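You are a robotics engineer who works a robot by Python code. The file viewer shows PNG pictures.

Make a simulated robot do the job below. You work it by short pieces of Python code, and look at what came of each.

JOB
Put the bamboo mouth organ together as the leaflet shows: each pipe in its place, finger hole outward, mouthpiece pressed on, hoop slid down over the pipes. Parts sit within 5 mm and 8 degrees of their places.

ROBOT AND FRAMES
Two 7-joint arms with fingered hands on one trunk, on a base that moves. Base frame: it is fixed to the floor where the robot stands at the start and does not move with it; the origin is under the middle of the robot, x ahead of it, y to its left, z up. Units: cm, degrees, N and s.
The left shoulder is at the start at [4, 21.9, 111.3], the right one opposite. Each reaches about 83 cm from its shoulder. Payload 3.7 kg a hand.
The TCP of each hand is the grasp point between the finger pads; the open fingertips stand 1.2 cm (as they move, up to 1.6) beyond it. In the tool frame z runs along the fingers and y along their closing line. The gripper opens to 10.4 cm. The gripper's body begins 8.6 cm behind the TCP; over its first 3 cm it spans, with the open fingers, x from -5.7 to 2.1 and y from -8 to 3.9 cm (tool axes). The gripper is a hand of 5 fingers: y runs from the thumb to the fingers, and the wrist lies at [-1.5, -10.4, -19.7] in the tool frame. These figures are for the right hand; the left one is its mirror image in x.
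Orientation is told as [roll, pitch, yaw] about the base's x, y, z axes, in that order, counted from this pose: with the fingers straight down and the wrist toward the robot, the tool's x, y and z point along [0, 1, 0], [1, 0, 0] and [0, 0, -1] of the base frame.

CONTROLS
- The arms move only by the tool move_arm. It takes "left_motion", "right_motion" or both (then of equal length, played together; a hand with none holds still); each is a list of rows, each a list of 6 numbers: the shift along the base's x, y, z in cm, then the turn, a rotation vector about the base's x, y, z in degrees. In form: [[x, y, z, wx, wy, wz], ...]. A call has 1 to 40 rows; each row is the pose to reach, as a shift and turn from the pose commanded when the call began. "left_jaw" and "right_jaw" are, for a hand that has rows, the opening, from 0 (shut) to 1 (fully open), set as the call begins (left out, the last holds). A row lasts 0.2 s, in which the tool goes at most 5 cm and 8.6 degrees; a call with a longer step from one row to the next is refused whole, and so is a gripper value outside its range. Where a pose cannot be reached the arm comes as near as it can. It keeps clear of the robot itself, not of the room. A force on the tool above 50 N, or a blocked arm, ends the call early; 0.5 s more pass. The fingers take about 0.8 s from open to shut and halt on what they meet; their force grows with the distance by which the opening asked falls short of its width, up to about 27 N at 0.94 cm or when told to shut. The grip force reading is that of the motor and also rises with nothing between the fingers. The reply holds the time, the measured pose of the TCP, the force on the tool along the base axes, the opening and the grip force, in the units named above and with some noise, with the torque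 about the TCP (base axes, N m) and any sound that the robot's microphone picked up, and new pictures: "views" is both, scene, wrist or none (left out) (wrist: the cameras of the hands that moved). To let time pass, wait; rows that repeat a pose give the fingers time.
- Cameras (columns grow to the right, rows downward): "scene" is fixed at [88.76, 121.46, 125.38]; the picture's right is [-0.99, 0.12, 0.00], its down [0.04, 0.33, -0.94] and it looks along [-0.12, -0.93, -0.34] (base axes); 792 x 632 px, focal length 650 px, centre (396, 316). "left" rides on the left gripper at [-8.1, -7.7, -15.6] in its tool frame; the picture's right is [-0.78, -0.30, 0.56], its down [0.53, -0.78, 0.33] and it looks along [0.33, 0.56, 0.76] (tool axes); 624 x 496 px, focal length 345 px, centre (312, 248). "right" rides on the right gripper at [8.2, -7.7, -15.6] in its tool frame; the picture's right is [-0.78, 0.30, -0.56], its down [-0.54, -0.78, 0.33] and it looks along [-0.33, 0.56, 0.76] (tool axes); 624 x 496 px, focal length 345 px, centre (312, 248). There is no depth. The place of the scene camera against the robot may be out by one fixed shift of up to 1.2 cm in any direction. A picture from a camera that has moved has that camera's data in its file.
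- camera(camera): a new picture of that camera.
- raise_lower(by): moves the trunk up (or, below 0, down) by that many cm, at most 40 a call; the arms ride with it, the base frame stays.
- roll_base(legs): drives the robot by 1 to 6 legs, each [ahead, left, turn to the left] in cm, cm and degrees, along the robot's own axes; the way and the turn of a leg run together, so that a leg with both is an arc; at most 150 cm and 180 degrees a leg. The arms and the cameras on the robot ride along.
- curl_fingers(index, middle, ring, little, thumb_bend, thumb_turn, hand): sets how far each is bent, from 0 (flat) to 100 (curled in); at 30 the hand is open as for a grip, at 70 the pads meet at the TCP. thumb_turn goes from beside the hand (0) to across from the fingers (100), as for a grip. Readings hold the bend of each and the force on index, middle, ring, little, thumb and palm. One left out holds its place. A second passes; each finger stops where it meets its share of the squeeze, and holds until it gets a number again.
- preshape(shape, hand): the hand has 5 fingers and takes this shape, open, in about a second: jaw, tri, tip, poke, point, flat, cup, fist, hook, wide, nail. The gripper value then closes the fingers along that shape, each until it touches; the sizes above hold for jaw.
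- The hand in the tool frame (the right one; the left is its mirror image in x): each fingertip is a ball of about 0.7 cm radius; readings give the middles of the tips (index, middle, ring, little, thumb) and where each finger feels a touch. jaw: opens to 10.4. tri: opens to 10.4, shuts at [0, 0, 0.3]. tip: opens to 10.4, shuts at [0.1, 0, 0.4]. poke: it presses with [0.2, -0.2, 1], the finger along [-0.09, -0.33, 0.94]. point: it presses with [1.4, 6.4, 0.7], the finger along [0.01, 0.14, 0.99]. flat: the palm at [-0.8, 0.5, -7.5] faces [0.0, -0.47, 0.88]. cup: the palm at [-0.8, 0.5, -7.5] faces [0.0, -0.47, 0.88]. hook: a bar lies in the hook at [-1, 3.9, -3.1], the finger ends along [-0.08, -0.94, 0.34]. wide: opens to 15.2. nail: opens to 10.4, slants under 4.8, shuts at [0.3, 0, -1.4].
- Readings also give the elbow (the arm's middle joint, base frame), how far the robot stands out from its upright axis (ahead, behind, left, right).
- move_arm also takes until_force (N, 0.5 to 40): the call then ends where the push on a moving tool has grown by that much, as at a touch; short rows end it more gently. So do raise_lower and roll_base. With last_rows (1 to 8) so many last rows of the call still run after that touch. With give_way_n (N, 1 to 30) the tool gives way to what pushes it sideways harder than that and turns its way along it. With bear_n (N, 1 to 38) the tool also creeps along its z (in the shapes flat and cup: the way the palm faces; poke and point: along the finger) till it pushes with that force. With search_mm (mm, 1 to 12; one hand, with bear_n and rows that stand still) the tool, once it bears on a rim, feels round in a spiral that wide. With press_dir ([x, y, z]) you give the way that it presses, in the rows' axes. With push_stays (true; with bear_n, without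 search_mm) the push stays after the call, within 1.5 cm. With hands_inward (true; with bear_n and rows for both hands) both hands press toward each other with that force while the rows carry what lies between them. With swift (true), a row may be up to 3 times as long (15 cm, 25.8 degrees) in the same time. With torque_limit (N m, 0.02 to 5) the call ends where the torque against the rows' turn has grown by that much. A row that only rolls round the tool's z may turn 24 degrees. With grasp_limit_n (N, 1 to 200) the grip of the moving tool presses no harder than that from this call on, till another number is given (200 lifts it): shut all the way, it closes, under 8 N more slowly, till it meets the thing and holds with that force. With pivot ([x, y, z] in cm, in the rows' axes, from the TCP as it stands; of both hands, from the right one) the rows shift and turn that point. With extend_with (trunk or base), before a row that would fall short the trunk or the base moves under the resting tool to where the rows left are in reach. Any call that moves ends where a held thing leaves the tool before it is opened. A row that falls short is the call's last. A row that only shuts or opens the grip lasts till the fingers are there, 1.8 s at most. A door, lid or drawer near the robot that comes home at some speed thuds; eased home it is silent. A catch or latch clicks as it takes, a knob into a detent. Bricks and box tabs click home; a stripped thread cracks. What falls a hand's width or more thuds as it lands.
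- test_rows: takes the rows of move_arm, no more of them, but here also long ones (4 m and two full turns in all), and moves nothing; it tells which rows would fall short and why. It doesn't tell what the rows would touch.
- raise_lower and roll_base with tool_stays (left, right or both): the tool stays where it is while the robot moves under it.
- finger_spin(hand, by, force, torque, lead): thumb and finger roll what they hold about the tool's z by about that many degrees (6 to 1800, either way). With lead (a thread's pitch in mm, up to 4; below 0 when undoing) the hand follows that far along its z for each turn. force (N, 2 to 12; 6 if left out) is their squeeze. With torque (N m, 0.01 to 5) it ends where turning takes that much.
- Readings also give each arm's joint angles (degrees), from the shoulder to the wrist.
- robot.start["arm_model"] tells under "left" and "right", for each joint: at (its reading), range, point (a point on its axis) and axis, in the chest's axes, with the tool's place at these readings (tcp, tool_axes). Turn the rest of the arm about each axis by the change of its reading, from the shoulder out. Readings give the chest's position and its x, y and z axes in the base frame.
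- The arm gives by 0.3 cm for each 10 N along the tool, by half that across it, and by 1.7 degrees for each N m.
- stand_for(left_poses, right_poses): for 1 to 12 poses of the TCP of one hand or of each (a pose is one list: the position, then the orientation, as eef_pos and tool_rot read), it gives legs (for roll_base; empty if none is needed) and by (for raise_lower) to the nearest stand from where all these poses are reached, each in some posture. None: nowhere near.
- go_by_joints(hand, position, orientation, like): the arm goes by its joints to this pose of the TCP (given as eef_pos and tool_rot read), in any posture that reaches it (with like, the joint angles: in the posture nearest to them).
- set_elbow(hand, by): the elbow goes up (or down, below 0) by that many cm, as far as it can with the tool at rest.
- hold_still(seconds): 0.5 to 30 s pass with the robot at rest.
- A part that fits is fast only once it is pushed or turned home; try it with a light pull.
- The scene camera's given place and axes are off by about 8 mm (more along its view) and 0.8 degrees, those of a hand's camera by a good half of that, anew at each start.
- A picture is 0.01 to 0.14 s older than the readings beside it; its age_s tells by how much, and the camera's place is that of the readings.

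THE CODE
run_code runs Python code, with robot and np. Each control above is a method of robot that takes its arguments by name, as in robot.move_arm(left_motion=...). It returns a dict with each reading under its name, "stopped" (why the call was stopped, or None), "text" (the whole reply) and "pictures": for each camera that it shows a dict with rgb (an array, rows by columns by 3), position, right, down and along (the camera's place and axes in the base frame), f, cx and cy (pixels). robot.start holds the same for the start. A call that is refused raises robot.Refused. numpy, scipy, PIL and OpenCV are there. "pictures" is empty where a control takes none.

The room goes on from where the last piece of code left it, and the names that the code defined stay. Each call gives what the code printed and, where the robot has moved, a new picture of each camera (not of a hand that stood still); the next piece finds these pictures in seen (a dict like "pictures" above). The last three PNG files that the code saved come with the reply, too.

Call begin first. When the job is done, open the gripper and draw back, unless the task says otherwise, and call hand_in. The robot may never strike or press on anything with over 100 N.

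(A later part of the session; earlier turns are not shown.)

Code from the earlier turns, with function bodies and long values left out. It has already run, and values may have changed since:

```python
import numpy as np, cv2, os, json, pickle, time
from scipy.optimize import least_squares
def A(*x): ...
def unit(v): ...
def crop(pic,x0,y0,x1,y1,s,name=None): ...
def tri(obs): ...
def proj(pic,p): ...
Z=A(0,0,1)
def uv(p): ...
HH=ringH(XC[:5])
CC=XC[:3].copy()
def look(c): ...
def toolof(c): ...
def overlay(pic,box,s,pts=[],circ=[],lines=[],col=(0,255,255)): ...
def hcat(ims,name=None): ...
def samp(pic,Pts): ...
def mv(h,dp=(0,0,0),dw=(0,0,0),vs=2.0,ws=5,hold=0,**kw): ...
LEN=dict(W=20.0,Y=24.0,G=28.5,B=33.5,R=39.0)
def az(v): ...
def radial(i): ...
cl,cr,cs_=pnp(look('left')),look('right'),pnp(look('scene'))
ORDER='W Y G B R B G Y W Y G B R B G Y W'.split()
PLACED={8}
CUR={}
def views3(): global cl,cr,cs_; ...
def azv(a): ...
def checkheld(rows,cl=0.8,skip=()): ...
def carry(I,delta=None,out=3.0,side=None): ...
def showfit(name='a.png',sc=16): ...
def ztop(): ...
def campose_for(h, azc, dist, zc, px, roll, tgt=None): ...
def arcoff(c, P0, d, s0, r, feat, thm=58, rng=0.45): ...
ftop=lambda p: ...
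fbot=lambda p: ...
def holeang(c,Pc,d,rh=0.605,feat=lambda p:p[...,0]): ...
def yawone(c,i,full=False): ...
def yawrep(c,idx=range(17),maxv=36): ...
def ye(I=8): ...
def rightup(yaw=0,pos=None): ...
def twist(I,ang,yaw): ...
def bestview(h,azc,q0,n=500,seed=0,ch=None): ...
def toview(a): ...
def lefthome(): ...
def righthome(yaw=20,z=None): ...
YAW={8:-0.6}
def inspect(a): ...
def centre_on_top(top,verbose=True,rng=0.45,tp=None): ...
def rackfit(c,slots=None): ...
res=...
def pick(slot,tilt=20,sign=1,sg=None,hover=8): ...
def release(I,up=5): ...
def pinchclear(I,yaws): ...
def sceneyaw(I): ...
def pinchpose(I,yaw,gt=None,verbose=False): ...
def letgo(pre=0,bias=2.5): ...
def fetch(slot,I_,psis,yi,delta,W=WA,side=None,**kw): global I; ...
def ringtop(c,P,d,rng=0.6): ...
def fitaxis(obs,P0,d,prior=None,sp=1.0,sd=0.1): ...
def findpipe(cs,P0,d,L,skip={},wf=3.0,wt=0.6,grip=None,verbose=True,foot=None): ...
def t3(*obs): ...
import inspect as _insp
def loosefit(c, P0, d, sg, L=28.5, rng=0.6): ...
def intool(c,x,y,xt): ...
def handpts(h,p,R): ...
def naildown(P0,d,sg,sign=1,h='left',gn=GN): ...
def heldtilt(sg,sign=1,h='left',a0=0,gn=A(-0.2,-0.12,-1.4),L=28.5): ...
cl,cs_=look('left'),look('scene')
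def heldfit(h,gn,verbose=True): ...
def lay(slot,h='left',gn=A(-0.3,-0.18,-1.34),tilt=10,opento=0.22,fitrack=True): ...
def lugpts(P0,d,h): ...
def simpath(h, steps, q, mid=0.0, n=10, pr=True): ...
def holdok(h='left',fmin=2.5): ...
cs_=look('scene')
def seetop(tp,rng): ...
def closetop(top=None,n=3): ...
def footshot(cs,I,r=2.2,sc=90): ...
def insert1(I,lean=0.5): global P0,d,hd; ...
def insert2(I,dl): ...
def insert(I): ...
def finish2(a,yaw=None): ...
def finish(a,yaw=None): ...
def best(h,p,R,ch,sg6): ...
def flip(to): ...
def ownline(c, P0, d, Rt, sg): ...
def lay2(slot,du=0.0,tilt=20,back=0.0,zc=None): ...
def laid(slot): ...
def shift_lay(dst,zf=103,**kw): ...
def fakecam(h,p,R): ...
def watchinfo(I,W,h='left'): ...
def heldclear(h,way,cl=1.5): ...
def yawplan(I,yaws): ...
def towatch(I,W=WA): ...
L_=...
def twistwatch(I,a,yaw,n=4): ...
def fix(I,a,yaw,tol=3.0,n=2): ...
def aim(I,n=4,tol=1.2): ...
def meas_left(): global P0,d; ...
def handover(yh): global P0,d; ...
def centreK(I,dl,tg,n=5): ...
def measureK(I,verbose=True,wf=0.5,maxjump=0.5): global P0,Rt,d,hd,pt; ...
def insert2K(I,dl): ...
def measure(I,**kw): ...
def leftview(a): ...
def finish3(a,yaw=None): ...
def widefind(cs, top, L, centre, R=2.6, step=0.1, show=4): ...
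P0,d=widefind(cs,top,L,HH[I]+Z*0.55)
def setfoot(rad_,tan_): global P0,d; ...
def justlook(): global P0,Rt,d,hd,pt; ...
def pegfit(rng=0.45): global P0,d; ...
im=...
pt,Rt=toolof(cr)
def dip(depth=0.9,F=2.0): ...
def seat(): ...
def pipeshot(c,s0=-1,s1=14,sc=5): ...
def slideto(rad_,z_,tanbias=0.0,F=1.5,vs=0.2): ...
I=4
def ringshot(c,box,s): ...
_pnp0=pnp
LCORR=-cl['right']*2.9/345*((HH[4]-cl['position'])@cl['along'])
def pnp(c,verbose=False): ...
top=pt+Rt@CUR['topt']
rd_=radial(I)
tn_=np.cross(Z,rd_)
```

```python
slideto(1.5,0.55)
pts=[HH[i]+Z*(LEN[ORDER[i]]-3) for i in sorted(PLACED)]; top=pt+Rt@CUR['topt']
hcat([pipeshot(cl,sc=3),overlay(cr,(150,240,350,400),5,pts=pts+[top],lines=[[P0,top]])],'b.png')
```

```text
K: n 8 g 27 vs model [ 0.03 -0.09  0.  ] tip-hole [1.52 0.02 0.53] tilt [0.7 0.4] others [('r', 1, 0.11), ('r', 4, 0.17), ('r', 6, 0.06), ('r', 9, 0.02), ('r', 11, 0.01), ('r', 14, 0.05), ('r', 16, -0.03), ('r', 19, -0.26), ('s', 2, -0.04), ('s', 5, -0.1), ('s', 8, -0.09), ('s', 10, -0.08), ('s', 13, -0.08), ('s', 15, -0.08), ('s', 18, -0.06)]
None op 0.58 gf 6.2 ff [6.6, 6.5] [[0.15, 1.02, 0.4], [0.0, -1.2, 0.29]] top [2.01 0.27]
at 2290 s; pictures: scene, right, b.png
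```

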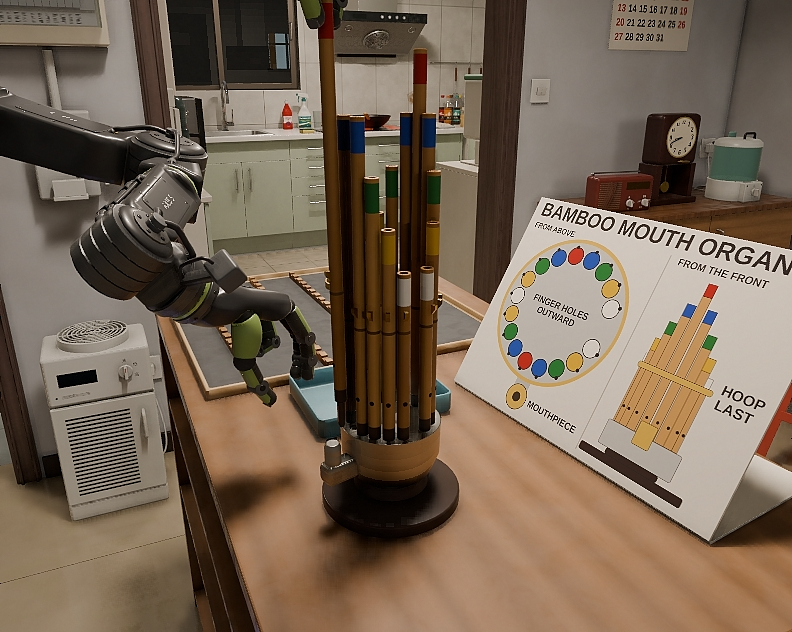

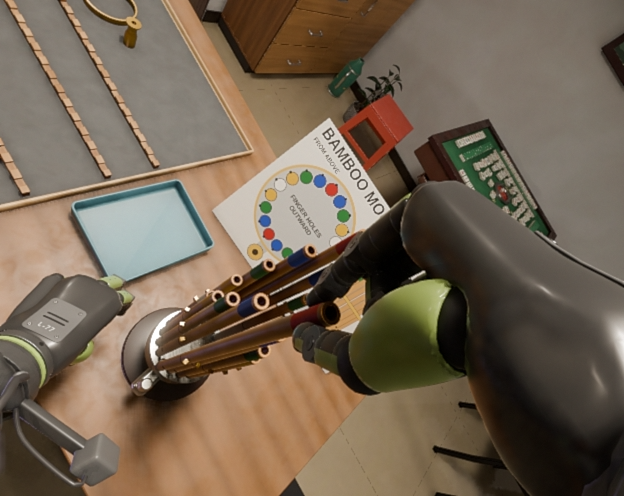

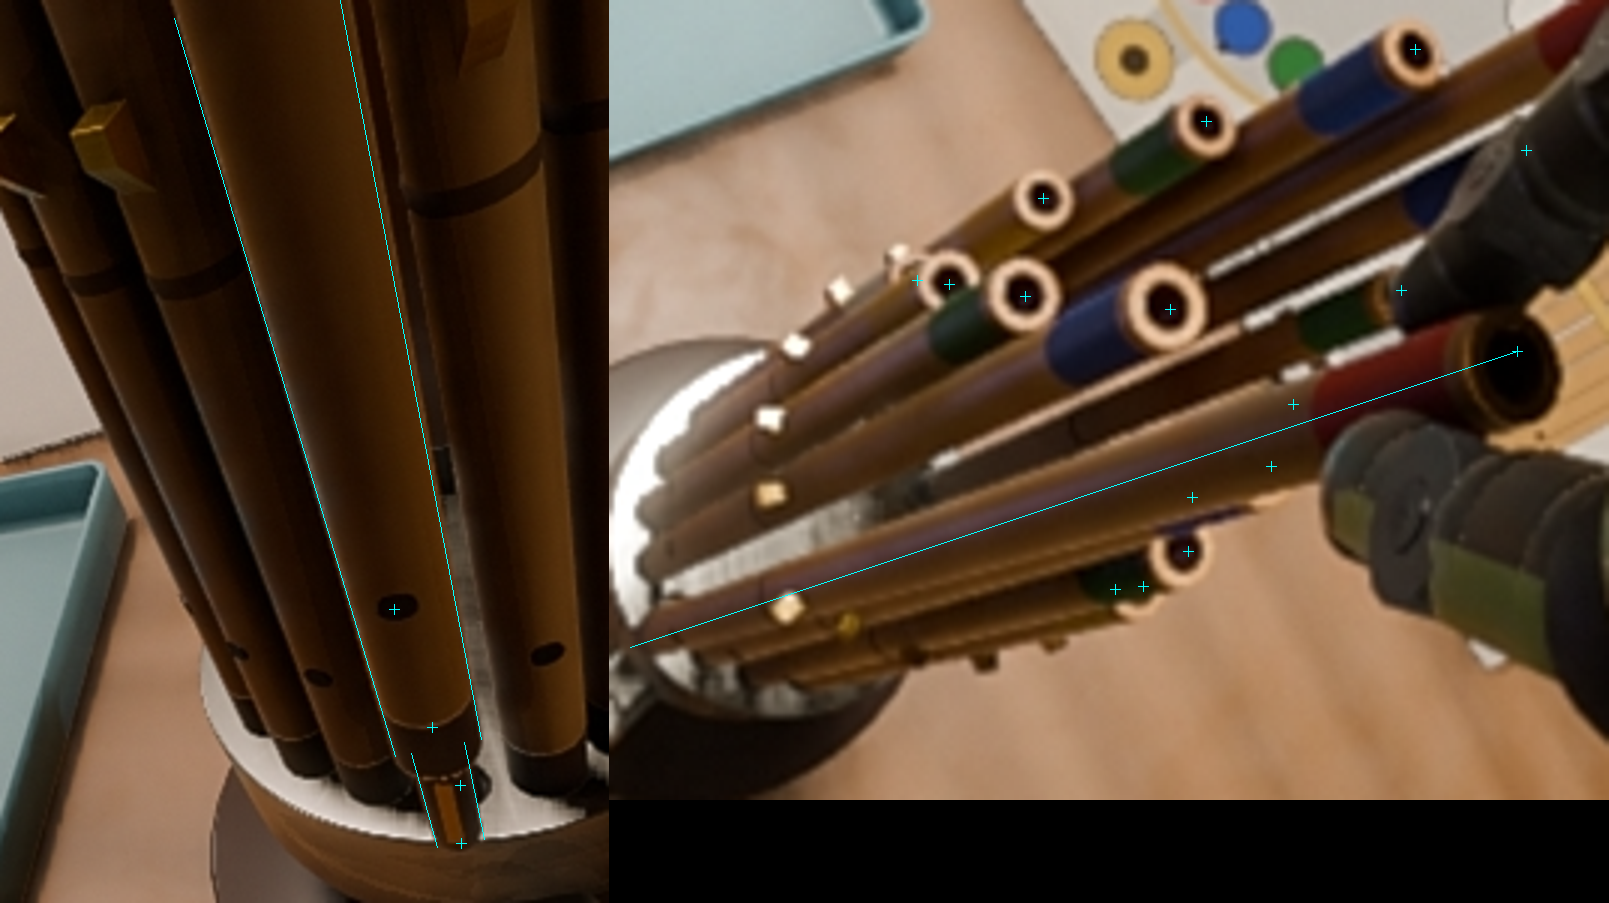

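```python
pp,Rt_,ok,q=seetop(CUR['topt'],0.5); print(pp,ok,q,CUR['topt'])
CUR['topt']=CUR['topt']+A(0.0,-0.14,0.05)
measureK(I,wf=0.3); top=pt+Rt@CUR['topt']; print('top',np.round([(top-HH[I])@rd_,(top-HH[I])@tn_],2))
e=(top-P0)@tn_; ang=np.degrees(e/39); w=np.cross(unit(Z+tn_*e/39),Z); w=unit(w)*abs(ang); print(ang,w)
mv('right',-tn_*((top-HH[I])@tn_)-rd_*0.3,dw=w,vs=0.15,ws=0.25,hold=2)
measureK(I,wf=0.35,maxjump=0.7); top=pt+Rt@CUR['topt']; print('top',np.round([(top-HH[I])@rd_,(top-HH[I])@tn_],2))
hcat([pipeshot(cl,sc=3),overlay(cr,(150,240,350,400),5,pts=pts+[top],lines=[[P0,top]])],'b.png')
```

```text
[ 0.1  -0.2  -1.15] True 0.9012377858161926 [ 0.11 -0.04 -1.15]
K: n 9 g 28 vs model [-0.1   0.05 -0.05] tip-hole [1.41 0.07 0.48] tilt [1.  0.5] others [('r', 1, 0.13), ('r', 4, 0.19), ('r', 6, 0.04), ('r', 9, 0.0), ('r', 11, 0.01), ('r', 14, 0.07), ('r', 16, 0.0), ('r', 19, 0.0), ('s', 2, -0.06), ('s', 5, -0.04), ('s', 8, -0.03), ('s', 10, -0.04), ('s', 13, -0.06), ('s', 15, -0.07), ('s', 18, -0.07)]
top [2.13 0.34]
0.3983837250992116 [ 0.37  0.15 -0.  ]
K: n 10 g 26 vs model [-0.04 -0.04  0.  ] tip-hole [ 1.26 -0.12  0.43] tilt [0.8 0.1] others [('r', 1, 0.01), ('r', 4, 0.1), ('r', 6, -0.02), ('r', 9, -0.03), ('r', 11, -0.03), ('r', 14, 0.01), ('r', 16, -0.03), ('r', 19, -0.04), ('s', 2, 0.03), ('s', 5, -0.04), ('s', 8, -0.04), ('s', 10, -0.04), ('s', 13, -0.06), ('s', 15, -0.06), ('s', 18, -0.05)]
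top [ 1.82 -0.07]
at 2293 s; pictures: scene, right, b.png
```

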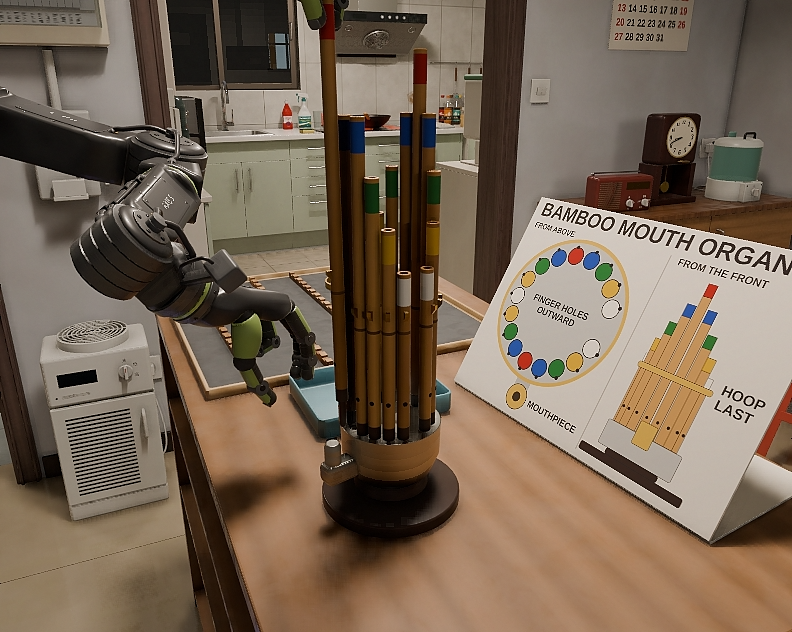

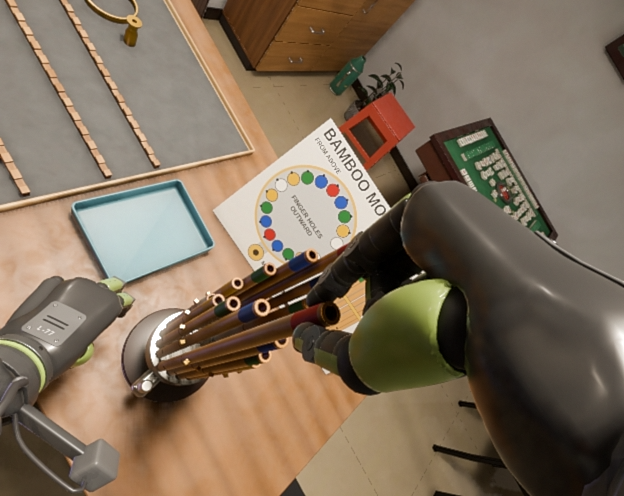

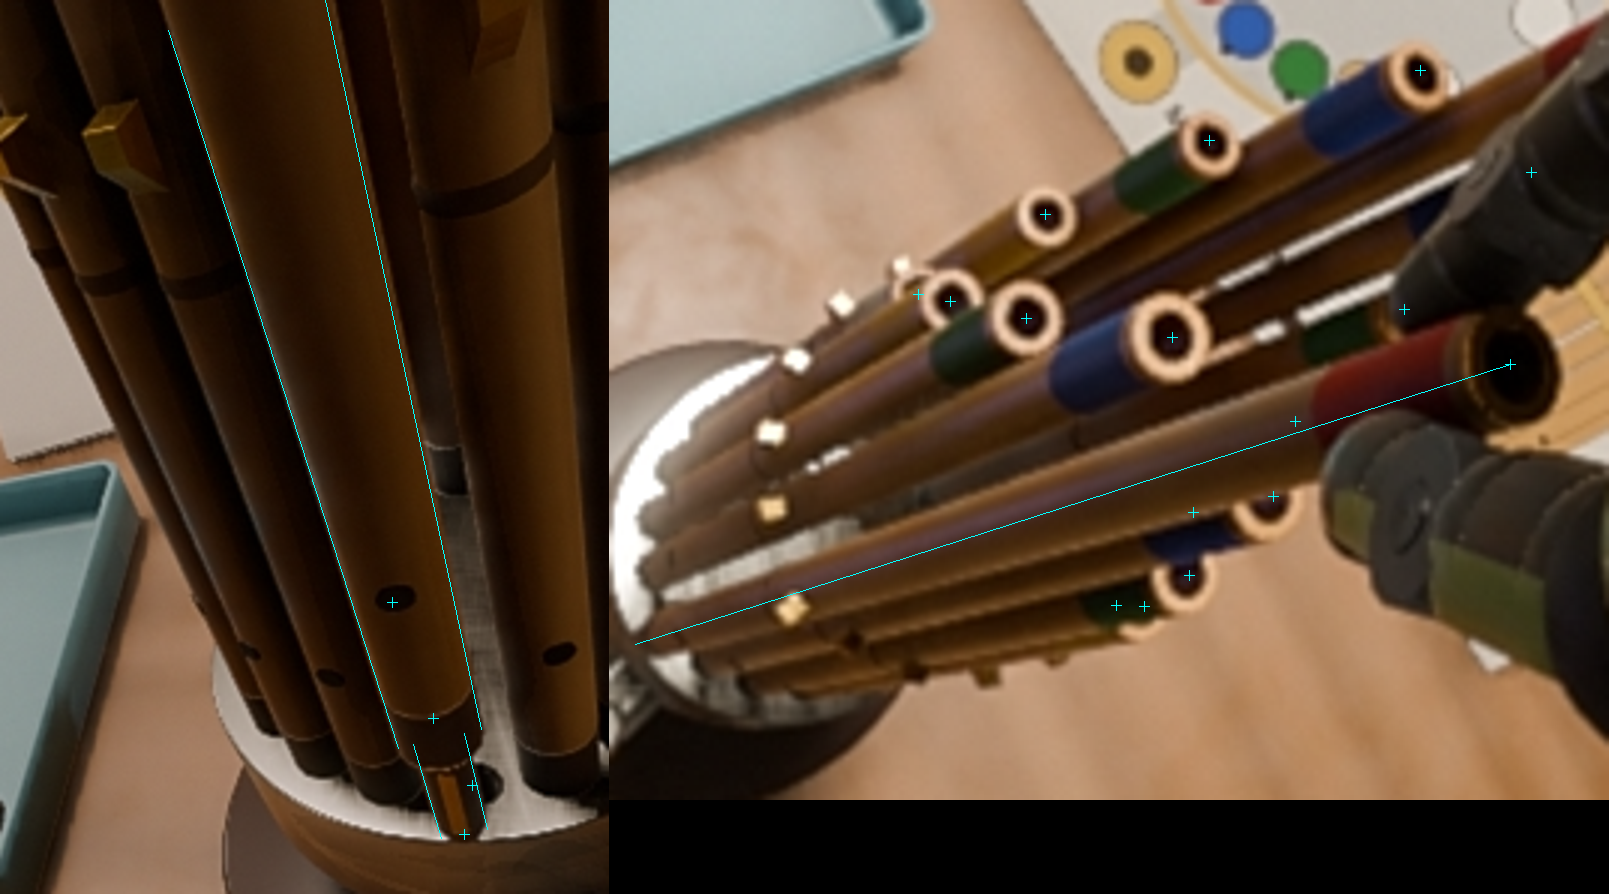

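```python
slideto(0.65,0.35,vs=0.15)
top=pt+Rt@CUR['topt']
hcat([pipeshot(cl,sc=3),overlay(cr,(150,240,350,400),5,pts=pts+[top],lines=[[P0,top]])],'b.png')
```

```text
K: n 9 g 28 vs model [-0.03  0.05  0.  ] tip-hole [0.4  0.15 0.43] tilt [ 1.2 -0.1] others [('r', 1, 0.11), ('r', 5, 0.02), ('r', 8, 0.02), ('r', 10, 0.01), ('r', 13, 0.01), ('r', 15, 0.01), ('r', 18, -0.01), ('s', 1, -0.11), ('s', 9, -0.01), ('s', 11, -0.06), ('s', 14, -0.06), ('s', 16, -0.14), ('s', 19, -0.06)]
None op 0.58 gf 6.2 ff [6.5, 6.5] [[0.15, 1.02, 0.4], [0.0, -1.2, 0.29]] top [1.22 0.04]
at 2295 s; pictures: scene, right, b.png
```

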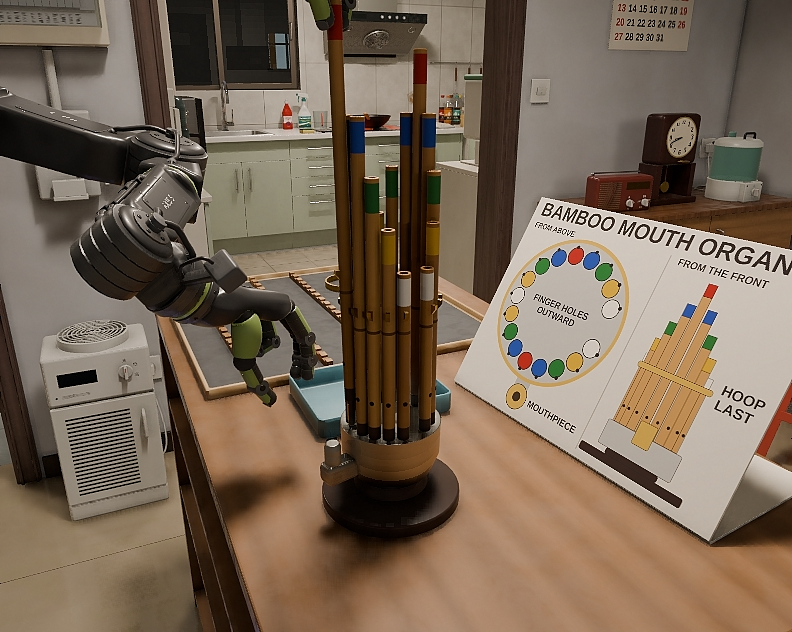

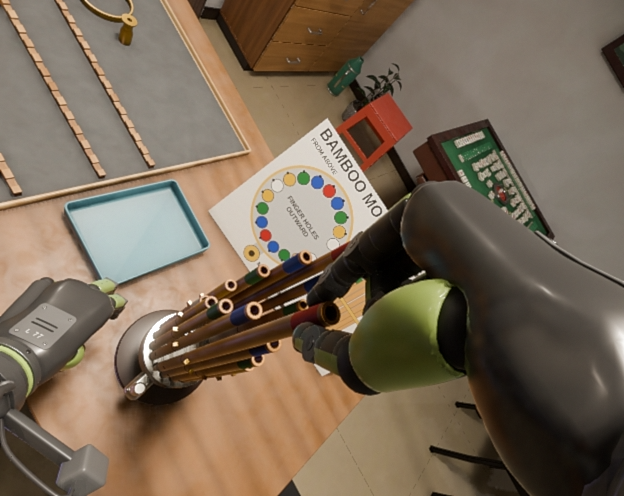

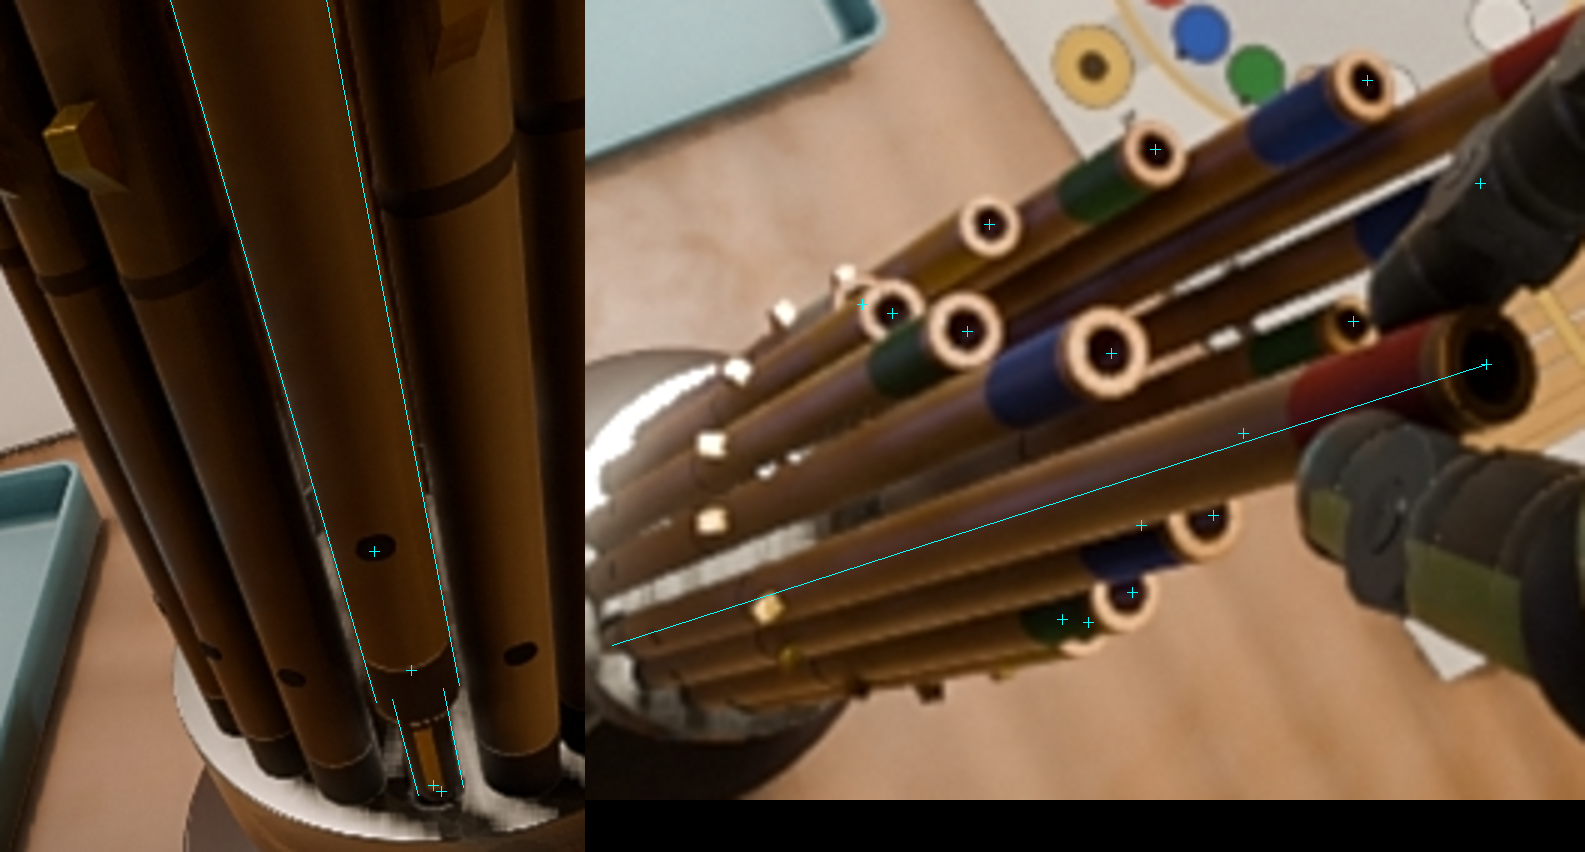

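```python
slideto(0.08,0.28,vs=0.12)
hcat([ringshot(cl,(445,210,525,290),8)]+footshot([cs_],I,r=2.0,sc=120),'b.png')
```

```text
K: n 9 g 29 vs model [ 0.15 -0.12 -0.  ] tip-hole [ 0.27 -0.09  0.33] tilt [0.9 0.1] others [('r', 1, 0.02), ('r', 4, 0.07), ('r', 6, 0.25), ('r', 9, 0.0), ('r', 11, 0.01), ('r', 14, 0.02), ('r', 16, 0.01), ('r', 19, -0.02), ('s', 2, 0.02), ('s', 14, -0.07), ('s', 16, -0.06), ('s', 19, -0.07)]
None op 0.58 gf 5.9 ff [6.5, 6.6] [[0.15, 1.02, 0.4], [0.0, -1.2, 0.29]] top [ 0.9  -0.09]
at 2297 s; pictures: scene, b.png
```

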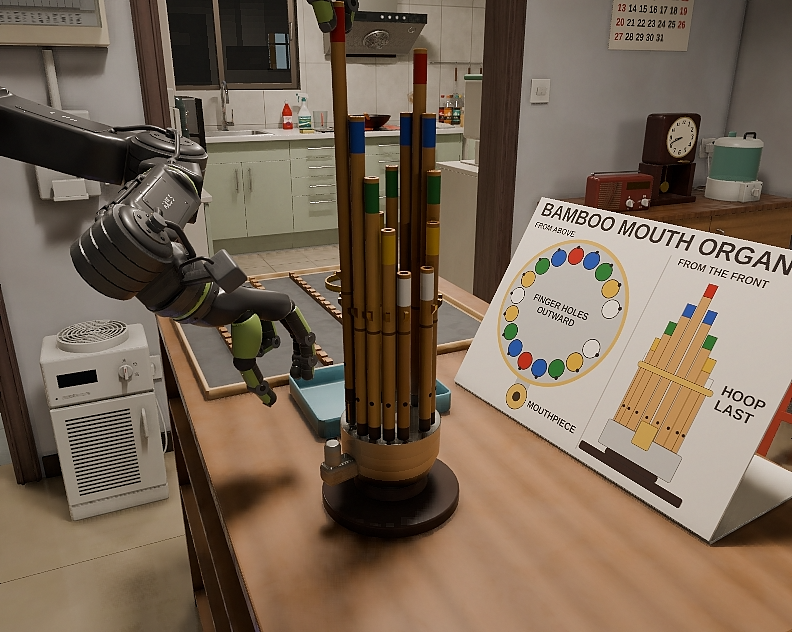

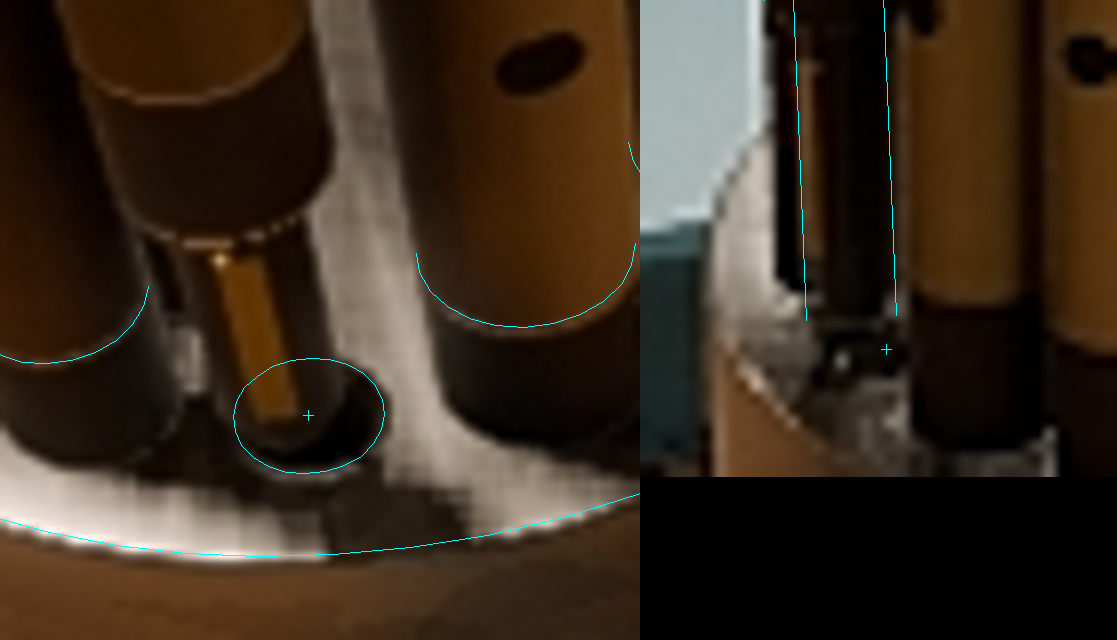

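```python
setfoot(0.24,-0.09)
ok=dip()
hcat([ringshot(cl,(445,210,525,290),8)]+footshot([cs_],I,r=2.0,sc=120),'b.png')
```

```text
tip z above plate 0.33
dip None
model tip-hole [-0.05  0.04 -0.89] op 0.58 gf 5.7 ff [6.5, 6.5] [[0.15, 1.02, 0.4], [0.0, -1.2, 0.29]]
at 2300 s; pictures: scene, right, b.png
```

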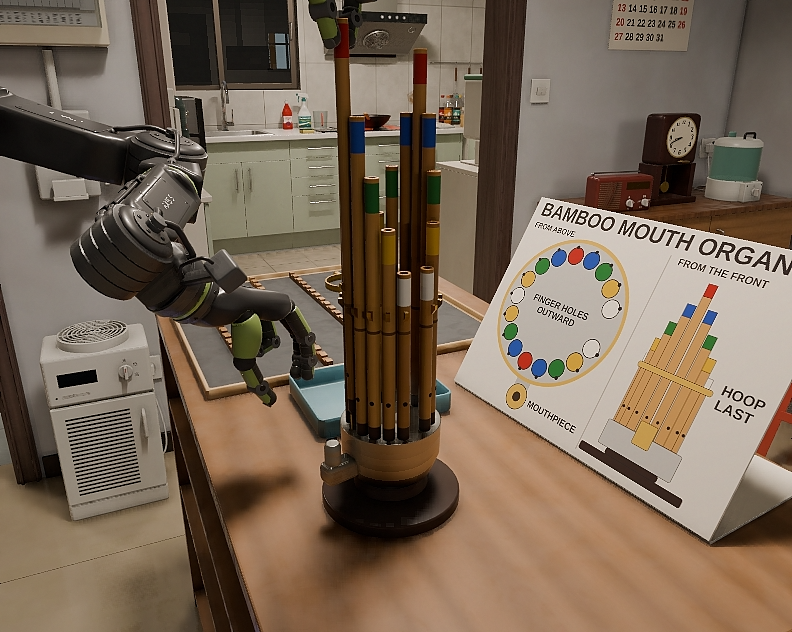

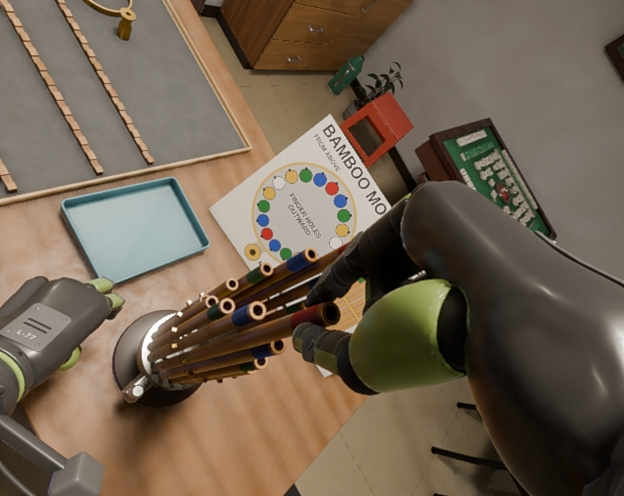

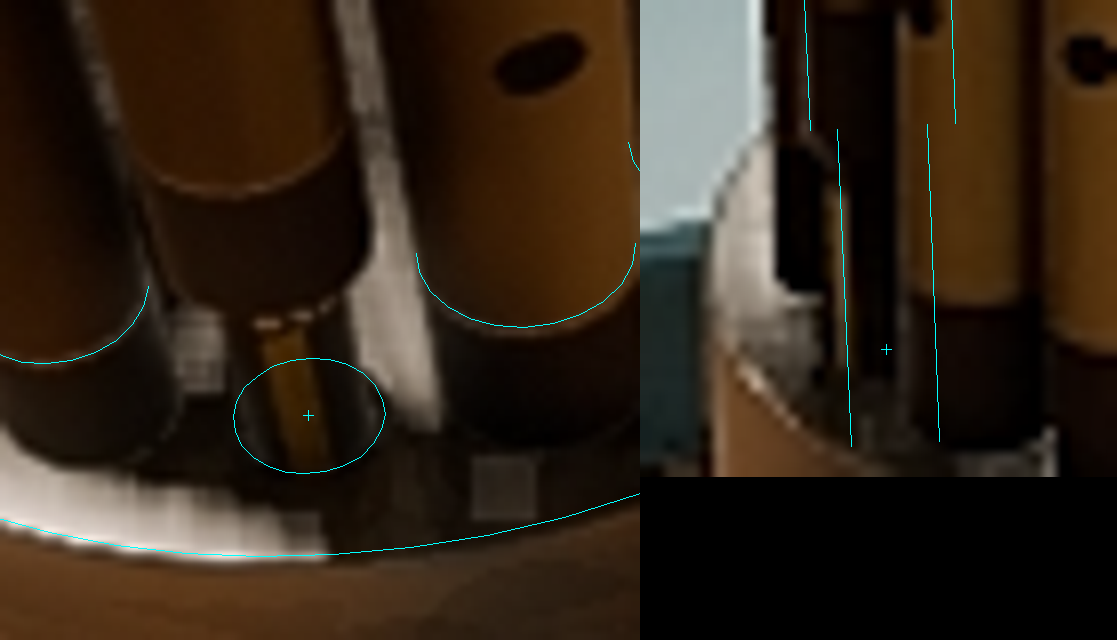

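```python
seat(); aim(I); justlook()
hcat([ringshot(cl,(395,190,595,310),6)],'b.png')
```

```text
seat [0.52 0.08 0.74]
  aim 3.0 view 8 q 0.68 s 7.04 [-0.01  0.01 -0.01]
  aim 0.6 view 8 q 0.67 s 7.02 [-0.    0.01 -0.  ]
model tip-hole [-0.6  -0.12 -3.04] op 0.58 gf 5.6 ff [6.7, 6.6] [[0.15, 1.02, 0.4], [0.0, -1.2, 0.29]]
at 2305 s; pictures: scene, right, b.png
```

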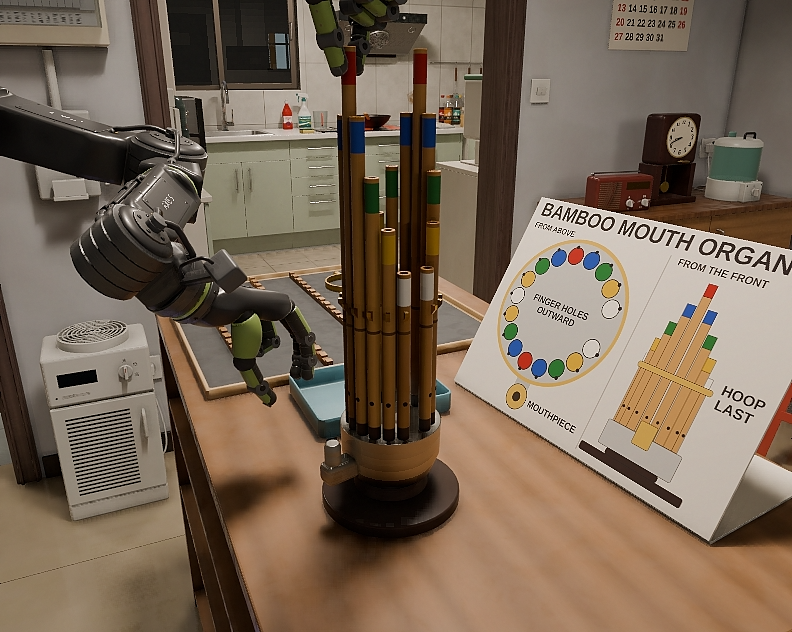

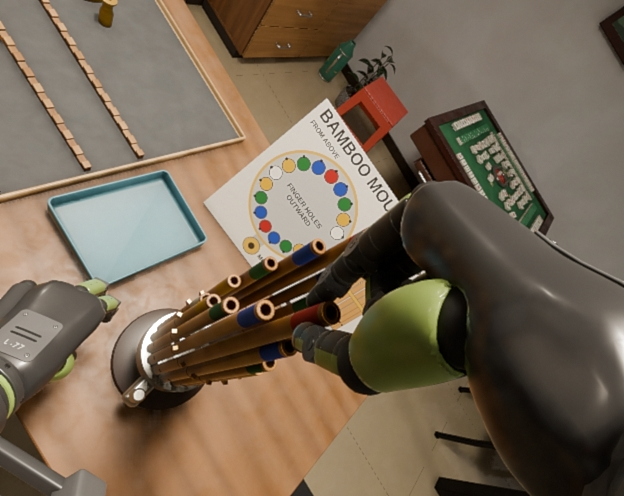

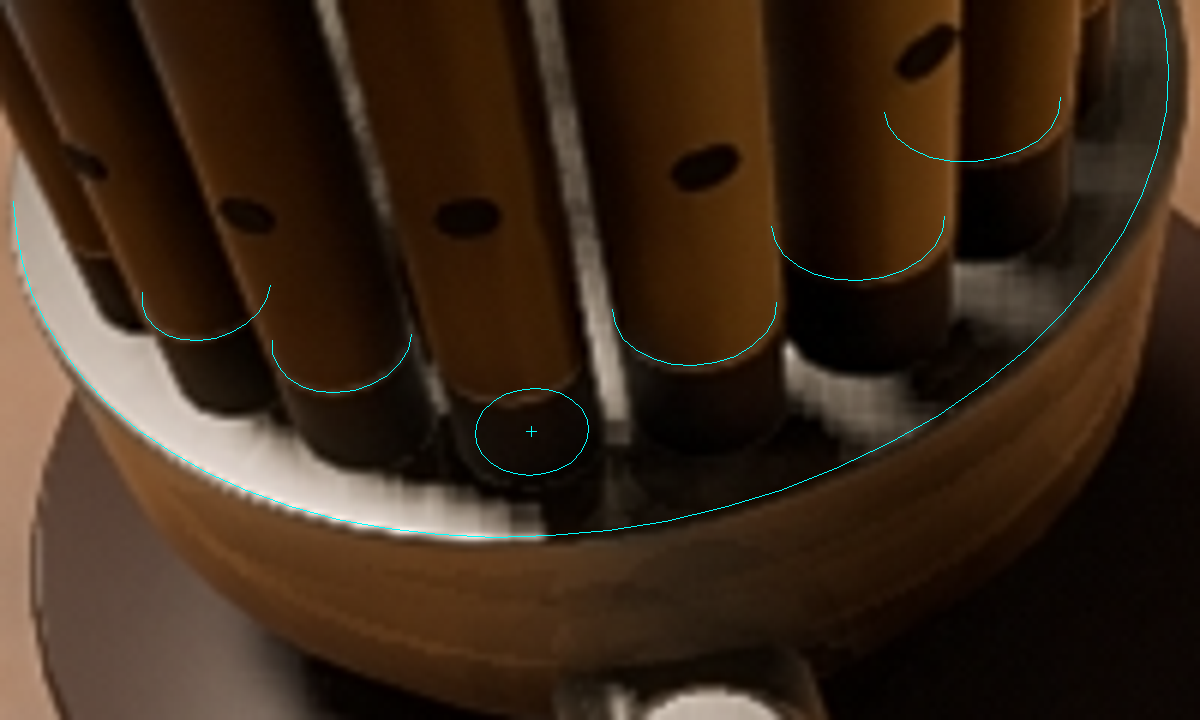

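```python
release(I); righthome()
c=pnp(look('left')); o=yawrep(c,maxv=45); STUBL=c; STUBS=look('scene')
hcat([crop(c,450,280,580,400,7),crop(STUBS,305,425,375,500,11)],'b.png')
```

```text
yaw left pipe 2: -1.7 (view -44 q 0.61 s 6.97) [0.01 0.08]
  yaw left pipe 3: -1.4 (view -18 q 0.73 s 6.96) [-0.02 -0.   -0.02]
  yaw left pipe 4: -0.5 (view 8 q 0.67 s 6.99) [-0.03 -0.02 -0.01]
  yaw left pipe 5: -2.5 (view 34 q 0.54 s 7.04) [-0.03 -0.07]
at 2311 s; pictures: scene, right, b.png
```

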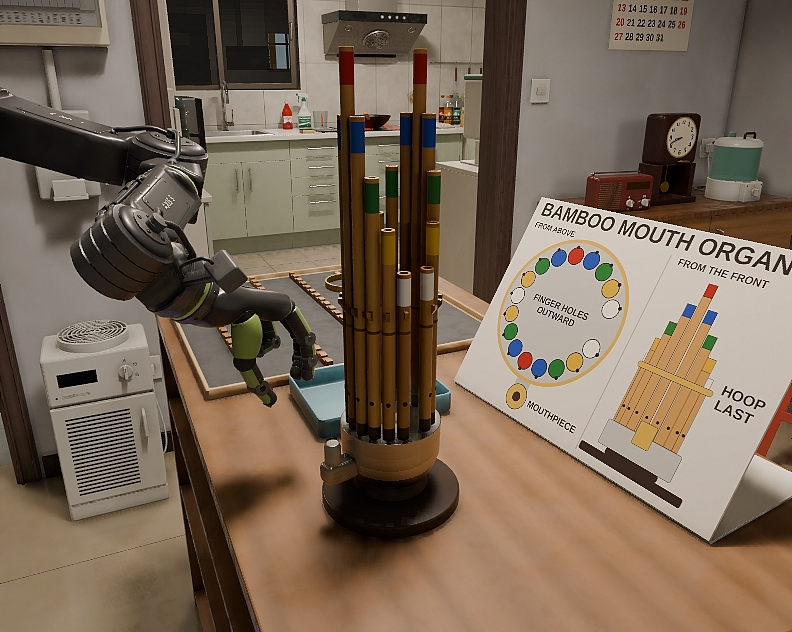

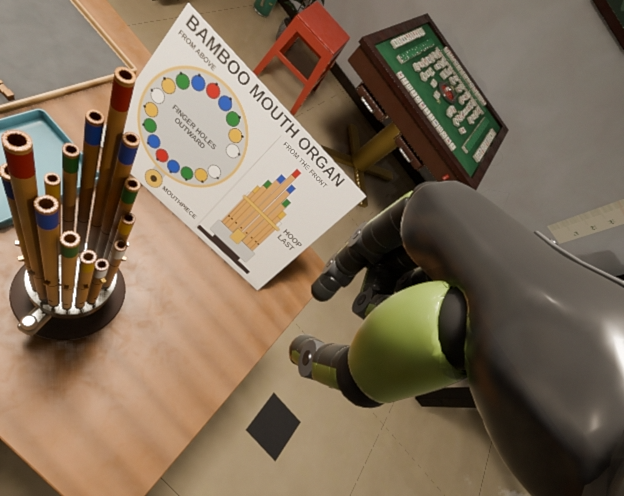

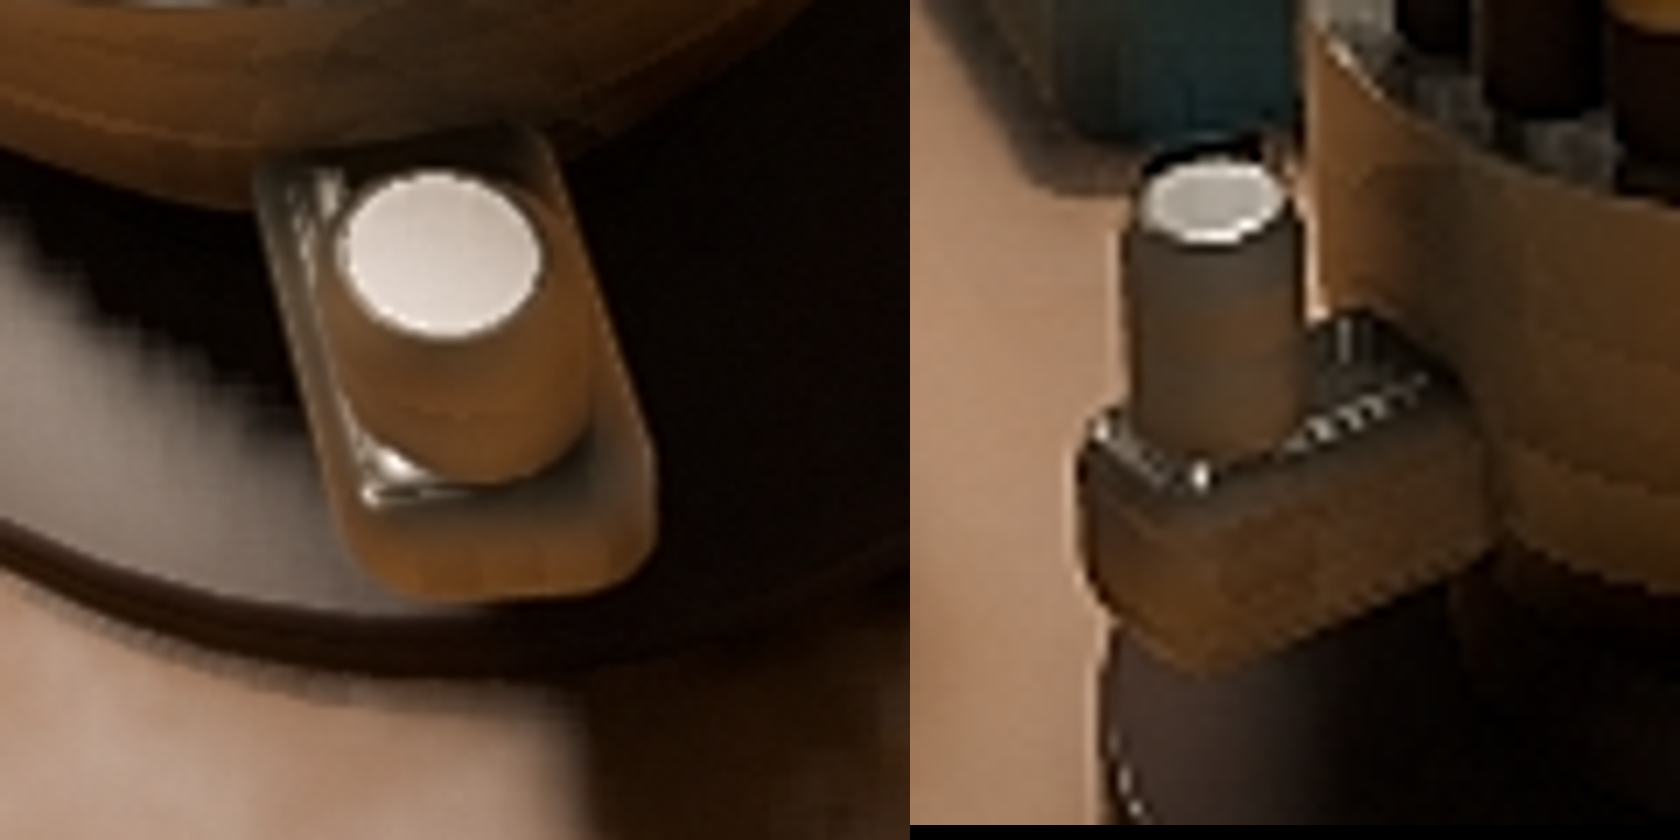

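```python
YAW[4]=-0.5
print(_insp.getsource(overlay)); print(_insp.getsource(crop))
def tri(obs,x0):
    so=least_squares(lambda X:np.concatenate([(proj(c,X)-A(*q)) for c,q in obs]),x0); return so.x,so.fun
X,res=tri([(STUBL,(450+440/7-0.5,280+255/7-0.5)),(STUBS,(305+305/11-0.5,425+202/11-0.5))],CC+azv(193.7)*7.3); print(uv(X),res,np.linalg.norm((X-CC)[:2]),az(X-CC))
STUB=X
def circ(C,r,a0=0,a1=360,st=10): return [C+r*azv(a) for a in np.arange(a0,a1+1,st)]
L_=[circ(X,0.62),circ(X-Z*0.4,0.8),circ(X-Z*2.2,0.8)]
hcat([overlay(STUBL,(450,280,580,400),7,pts=[X],lines=L_),overlay(STUBS,(305,425,375,500),11,pts=[X],lines=L_)],'b.png')
```

```text
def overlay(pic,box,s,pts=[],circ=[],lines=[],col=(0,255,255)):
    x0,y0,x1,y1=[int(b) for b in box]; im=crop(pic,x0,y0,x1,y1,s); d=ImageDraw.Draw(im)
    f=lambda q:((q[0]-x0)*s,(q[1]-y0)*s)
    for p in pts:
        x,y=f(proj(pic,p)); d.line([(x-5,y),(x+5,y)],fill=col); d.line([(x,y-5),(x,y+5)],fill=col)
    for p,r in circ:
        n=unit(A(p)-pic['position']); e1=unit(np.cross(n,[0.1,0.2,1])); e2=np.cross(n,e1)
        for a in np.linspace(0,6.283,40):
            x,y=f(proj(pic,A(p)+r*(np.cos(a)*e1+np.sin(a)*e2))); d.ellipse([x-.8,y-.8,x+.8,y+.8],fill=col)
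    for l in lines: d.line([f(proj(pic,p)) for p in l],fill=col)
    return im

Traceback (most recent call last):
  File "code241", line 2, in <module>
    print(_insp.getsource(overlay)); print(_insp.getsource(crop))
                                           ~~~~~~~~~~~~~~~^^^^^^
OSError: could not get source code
at 2311 s; pictures: none, as the robot has not moved
```

```python
def tri2(obs,x0):
    so=least_squares(lambda X:np.concatenate([(proj(c,X)-A(*q)) for c,q in obs]),x0); return so.x,so.fun
X,res=tri2([(STUBL,(450+440/7,280+255/7)),(STUBS,(305+305/11,425+202/11))],CC+azv(193.7)*7.3); print(uv(X),res,np.linalg.norm((X-CC)[:2]),az(X-CC))
STUB=X
def circ3(C,r,a0=0,a1=360,st=10): return [C+r*azv(a) for a in np.arange(a0,a1+1,st)]
L_=[circ3(X,0.62),circ3(X-Z*0.4,0.8),circ3(X-Z*2.2,0.8)]
hcat([overlay(STUBL,(450,280,580,400),7,pts=[X],lines=L_),overlay(STUBS,(305,425,375,500),11,pts=[X],lines=L_)],'b.png')
```

```text
[104.74  34.41  91.17] [ 0.03 -0.26 -0.44  0.27] 7.250551466904885 -166.7476452736894
at 2311 s; pictures: b.png
```

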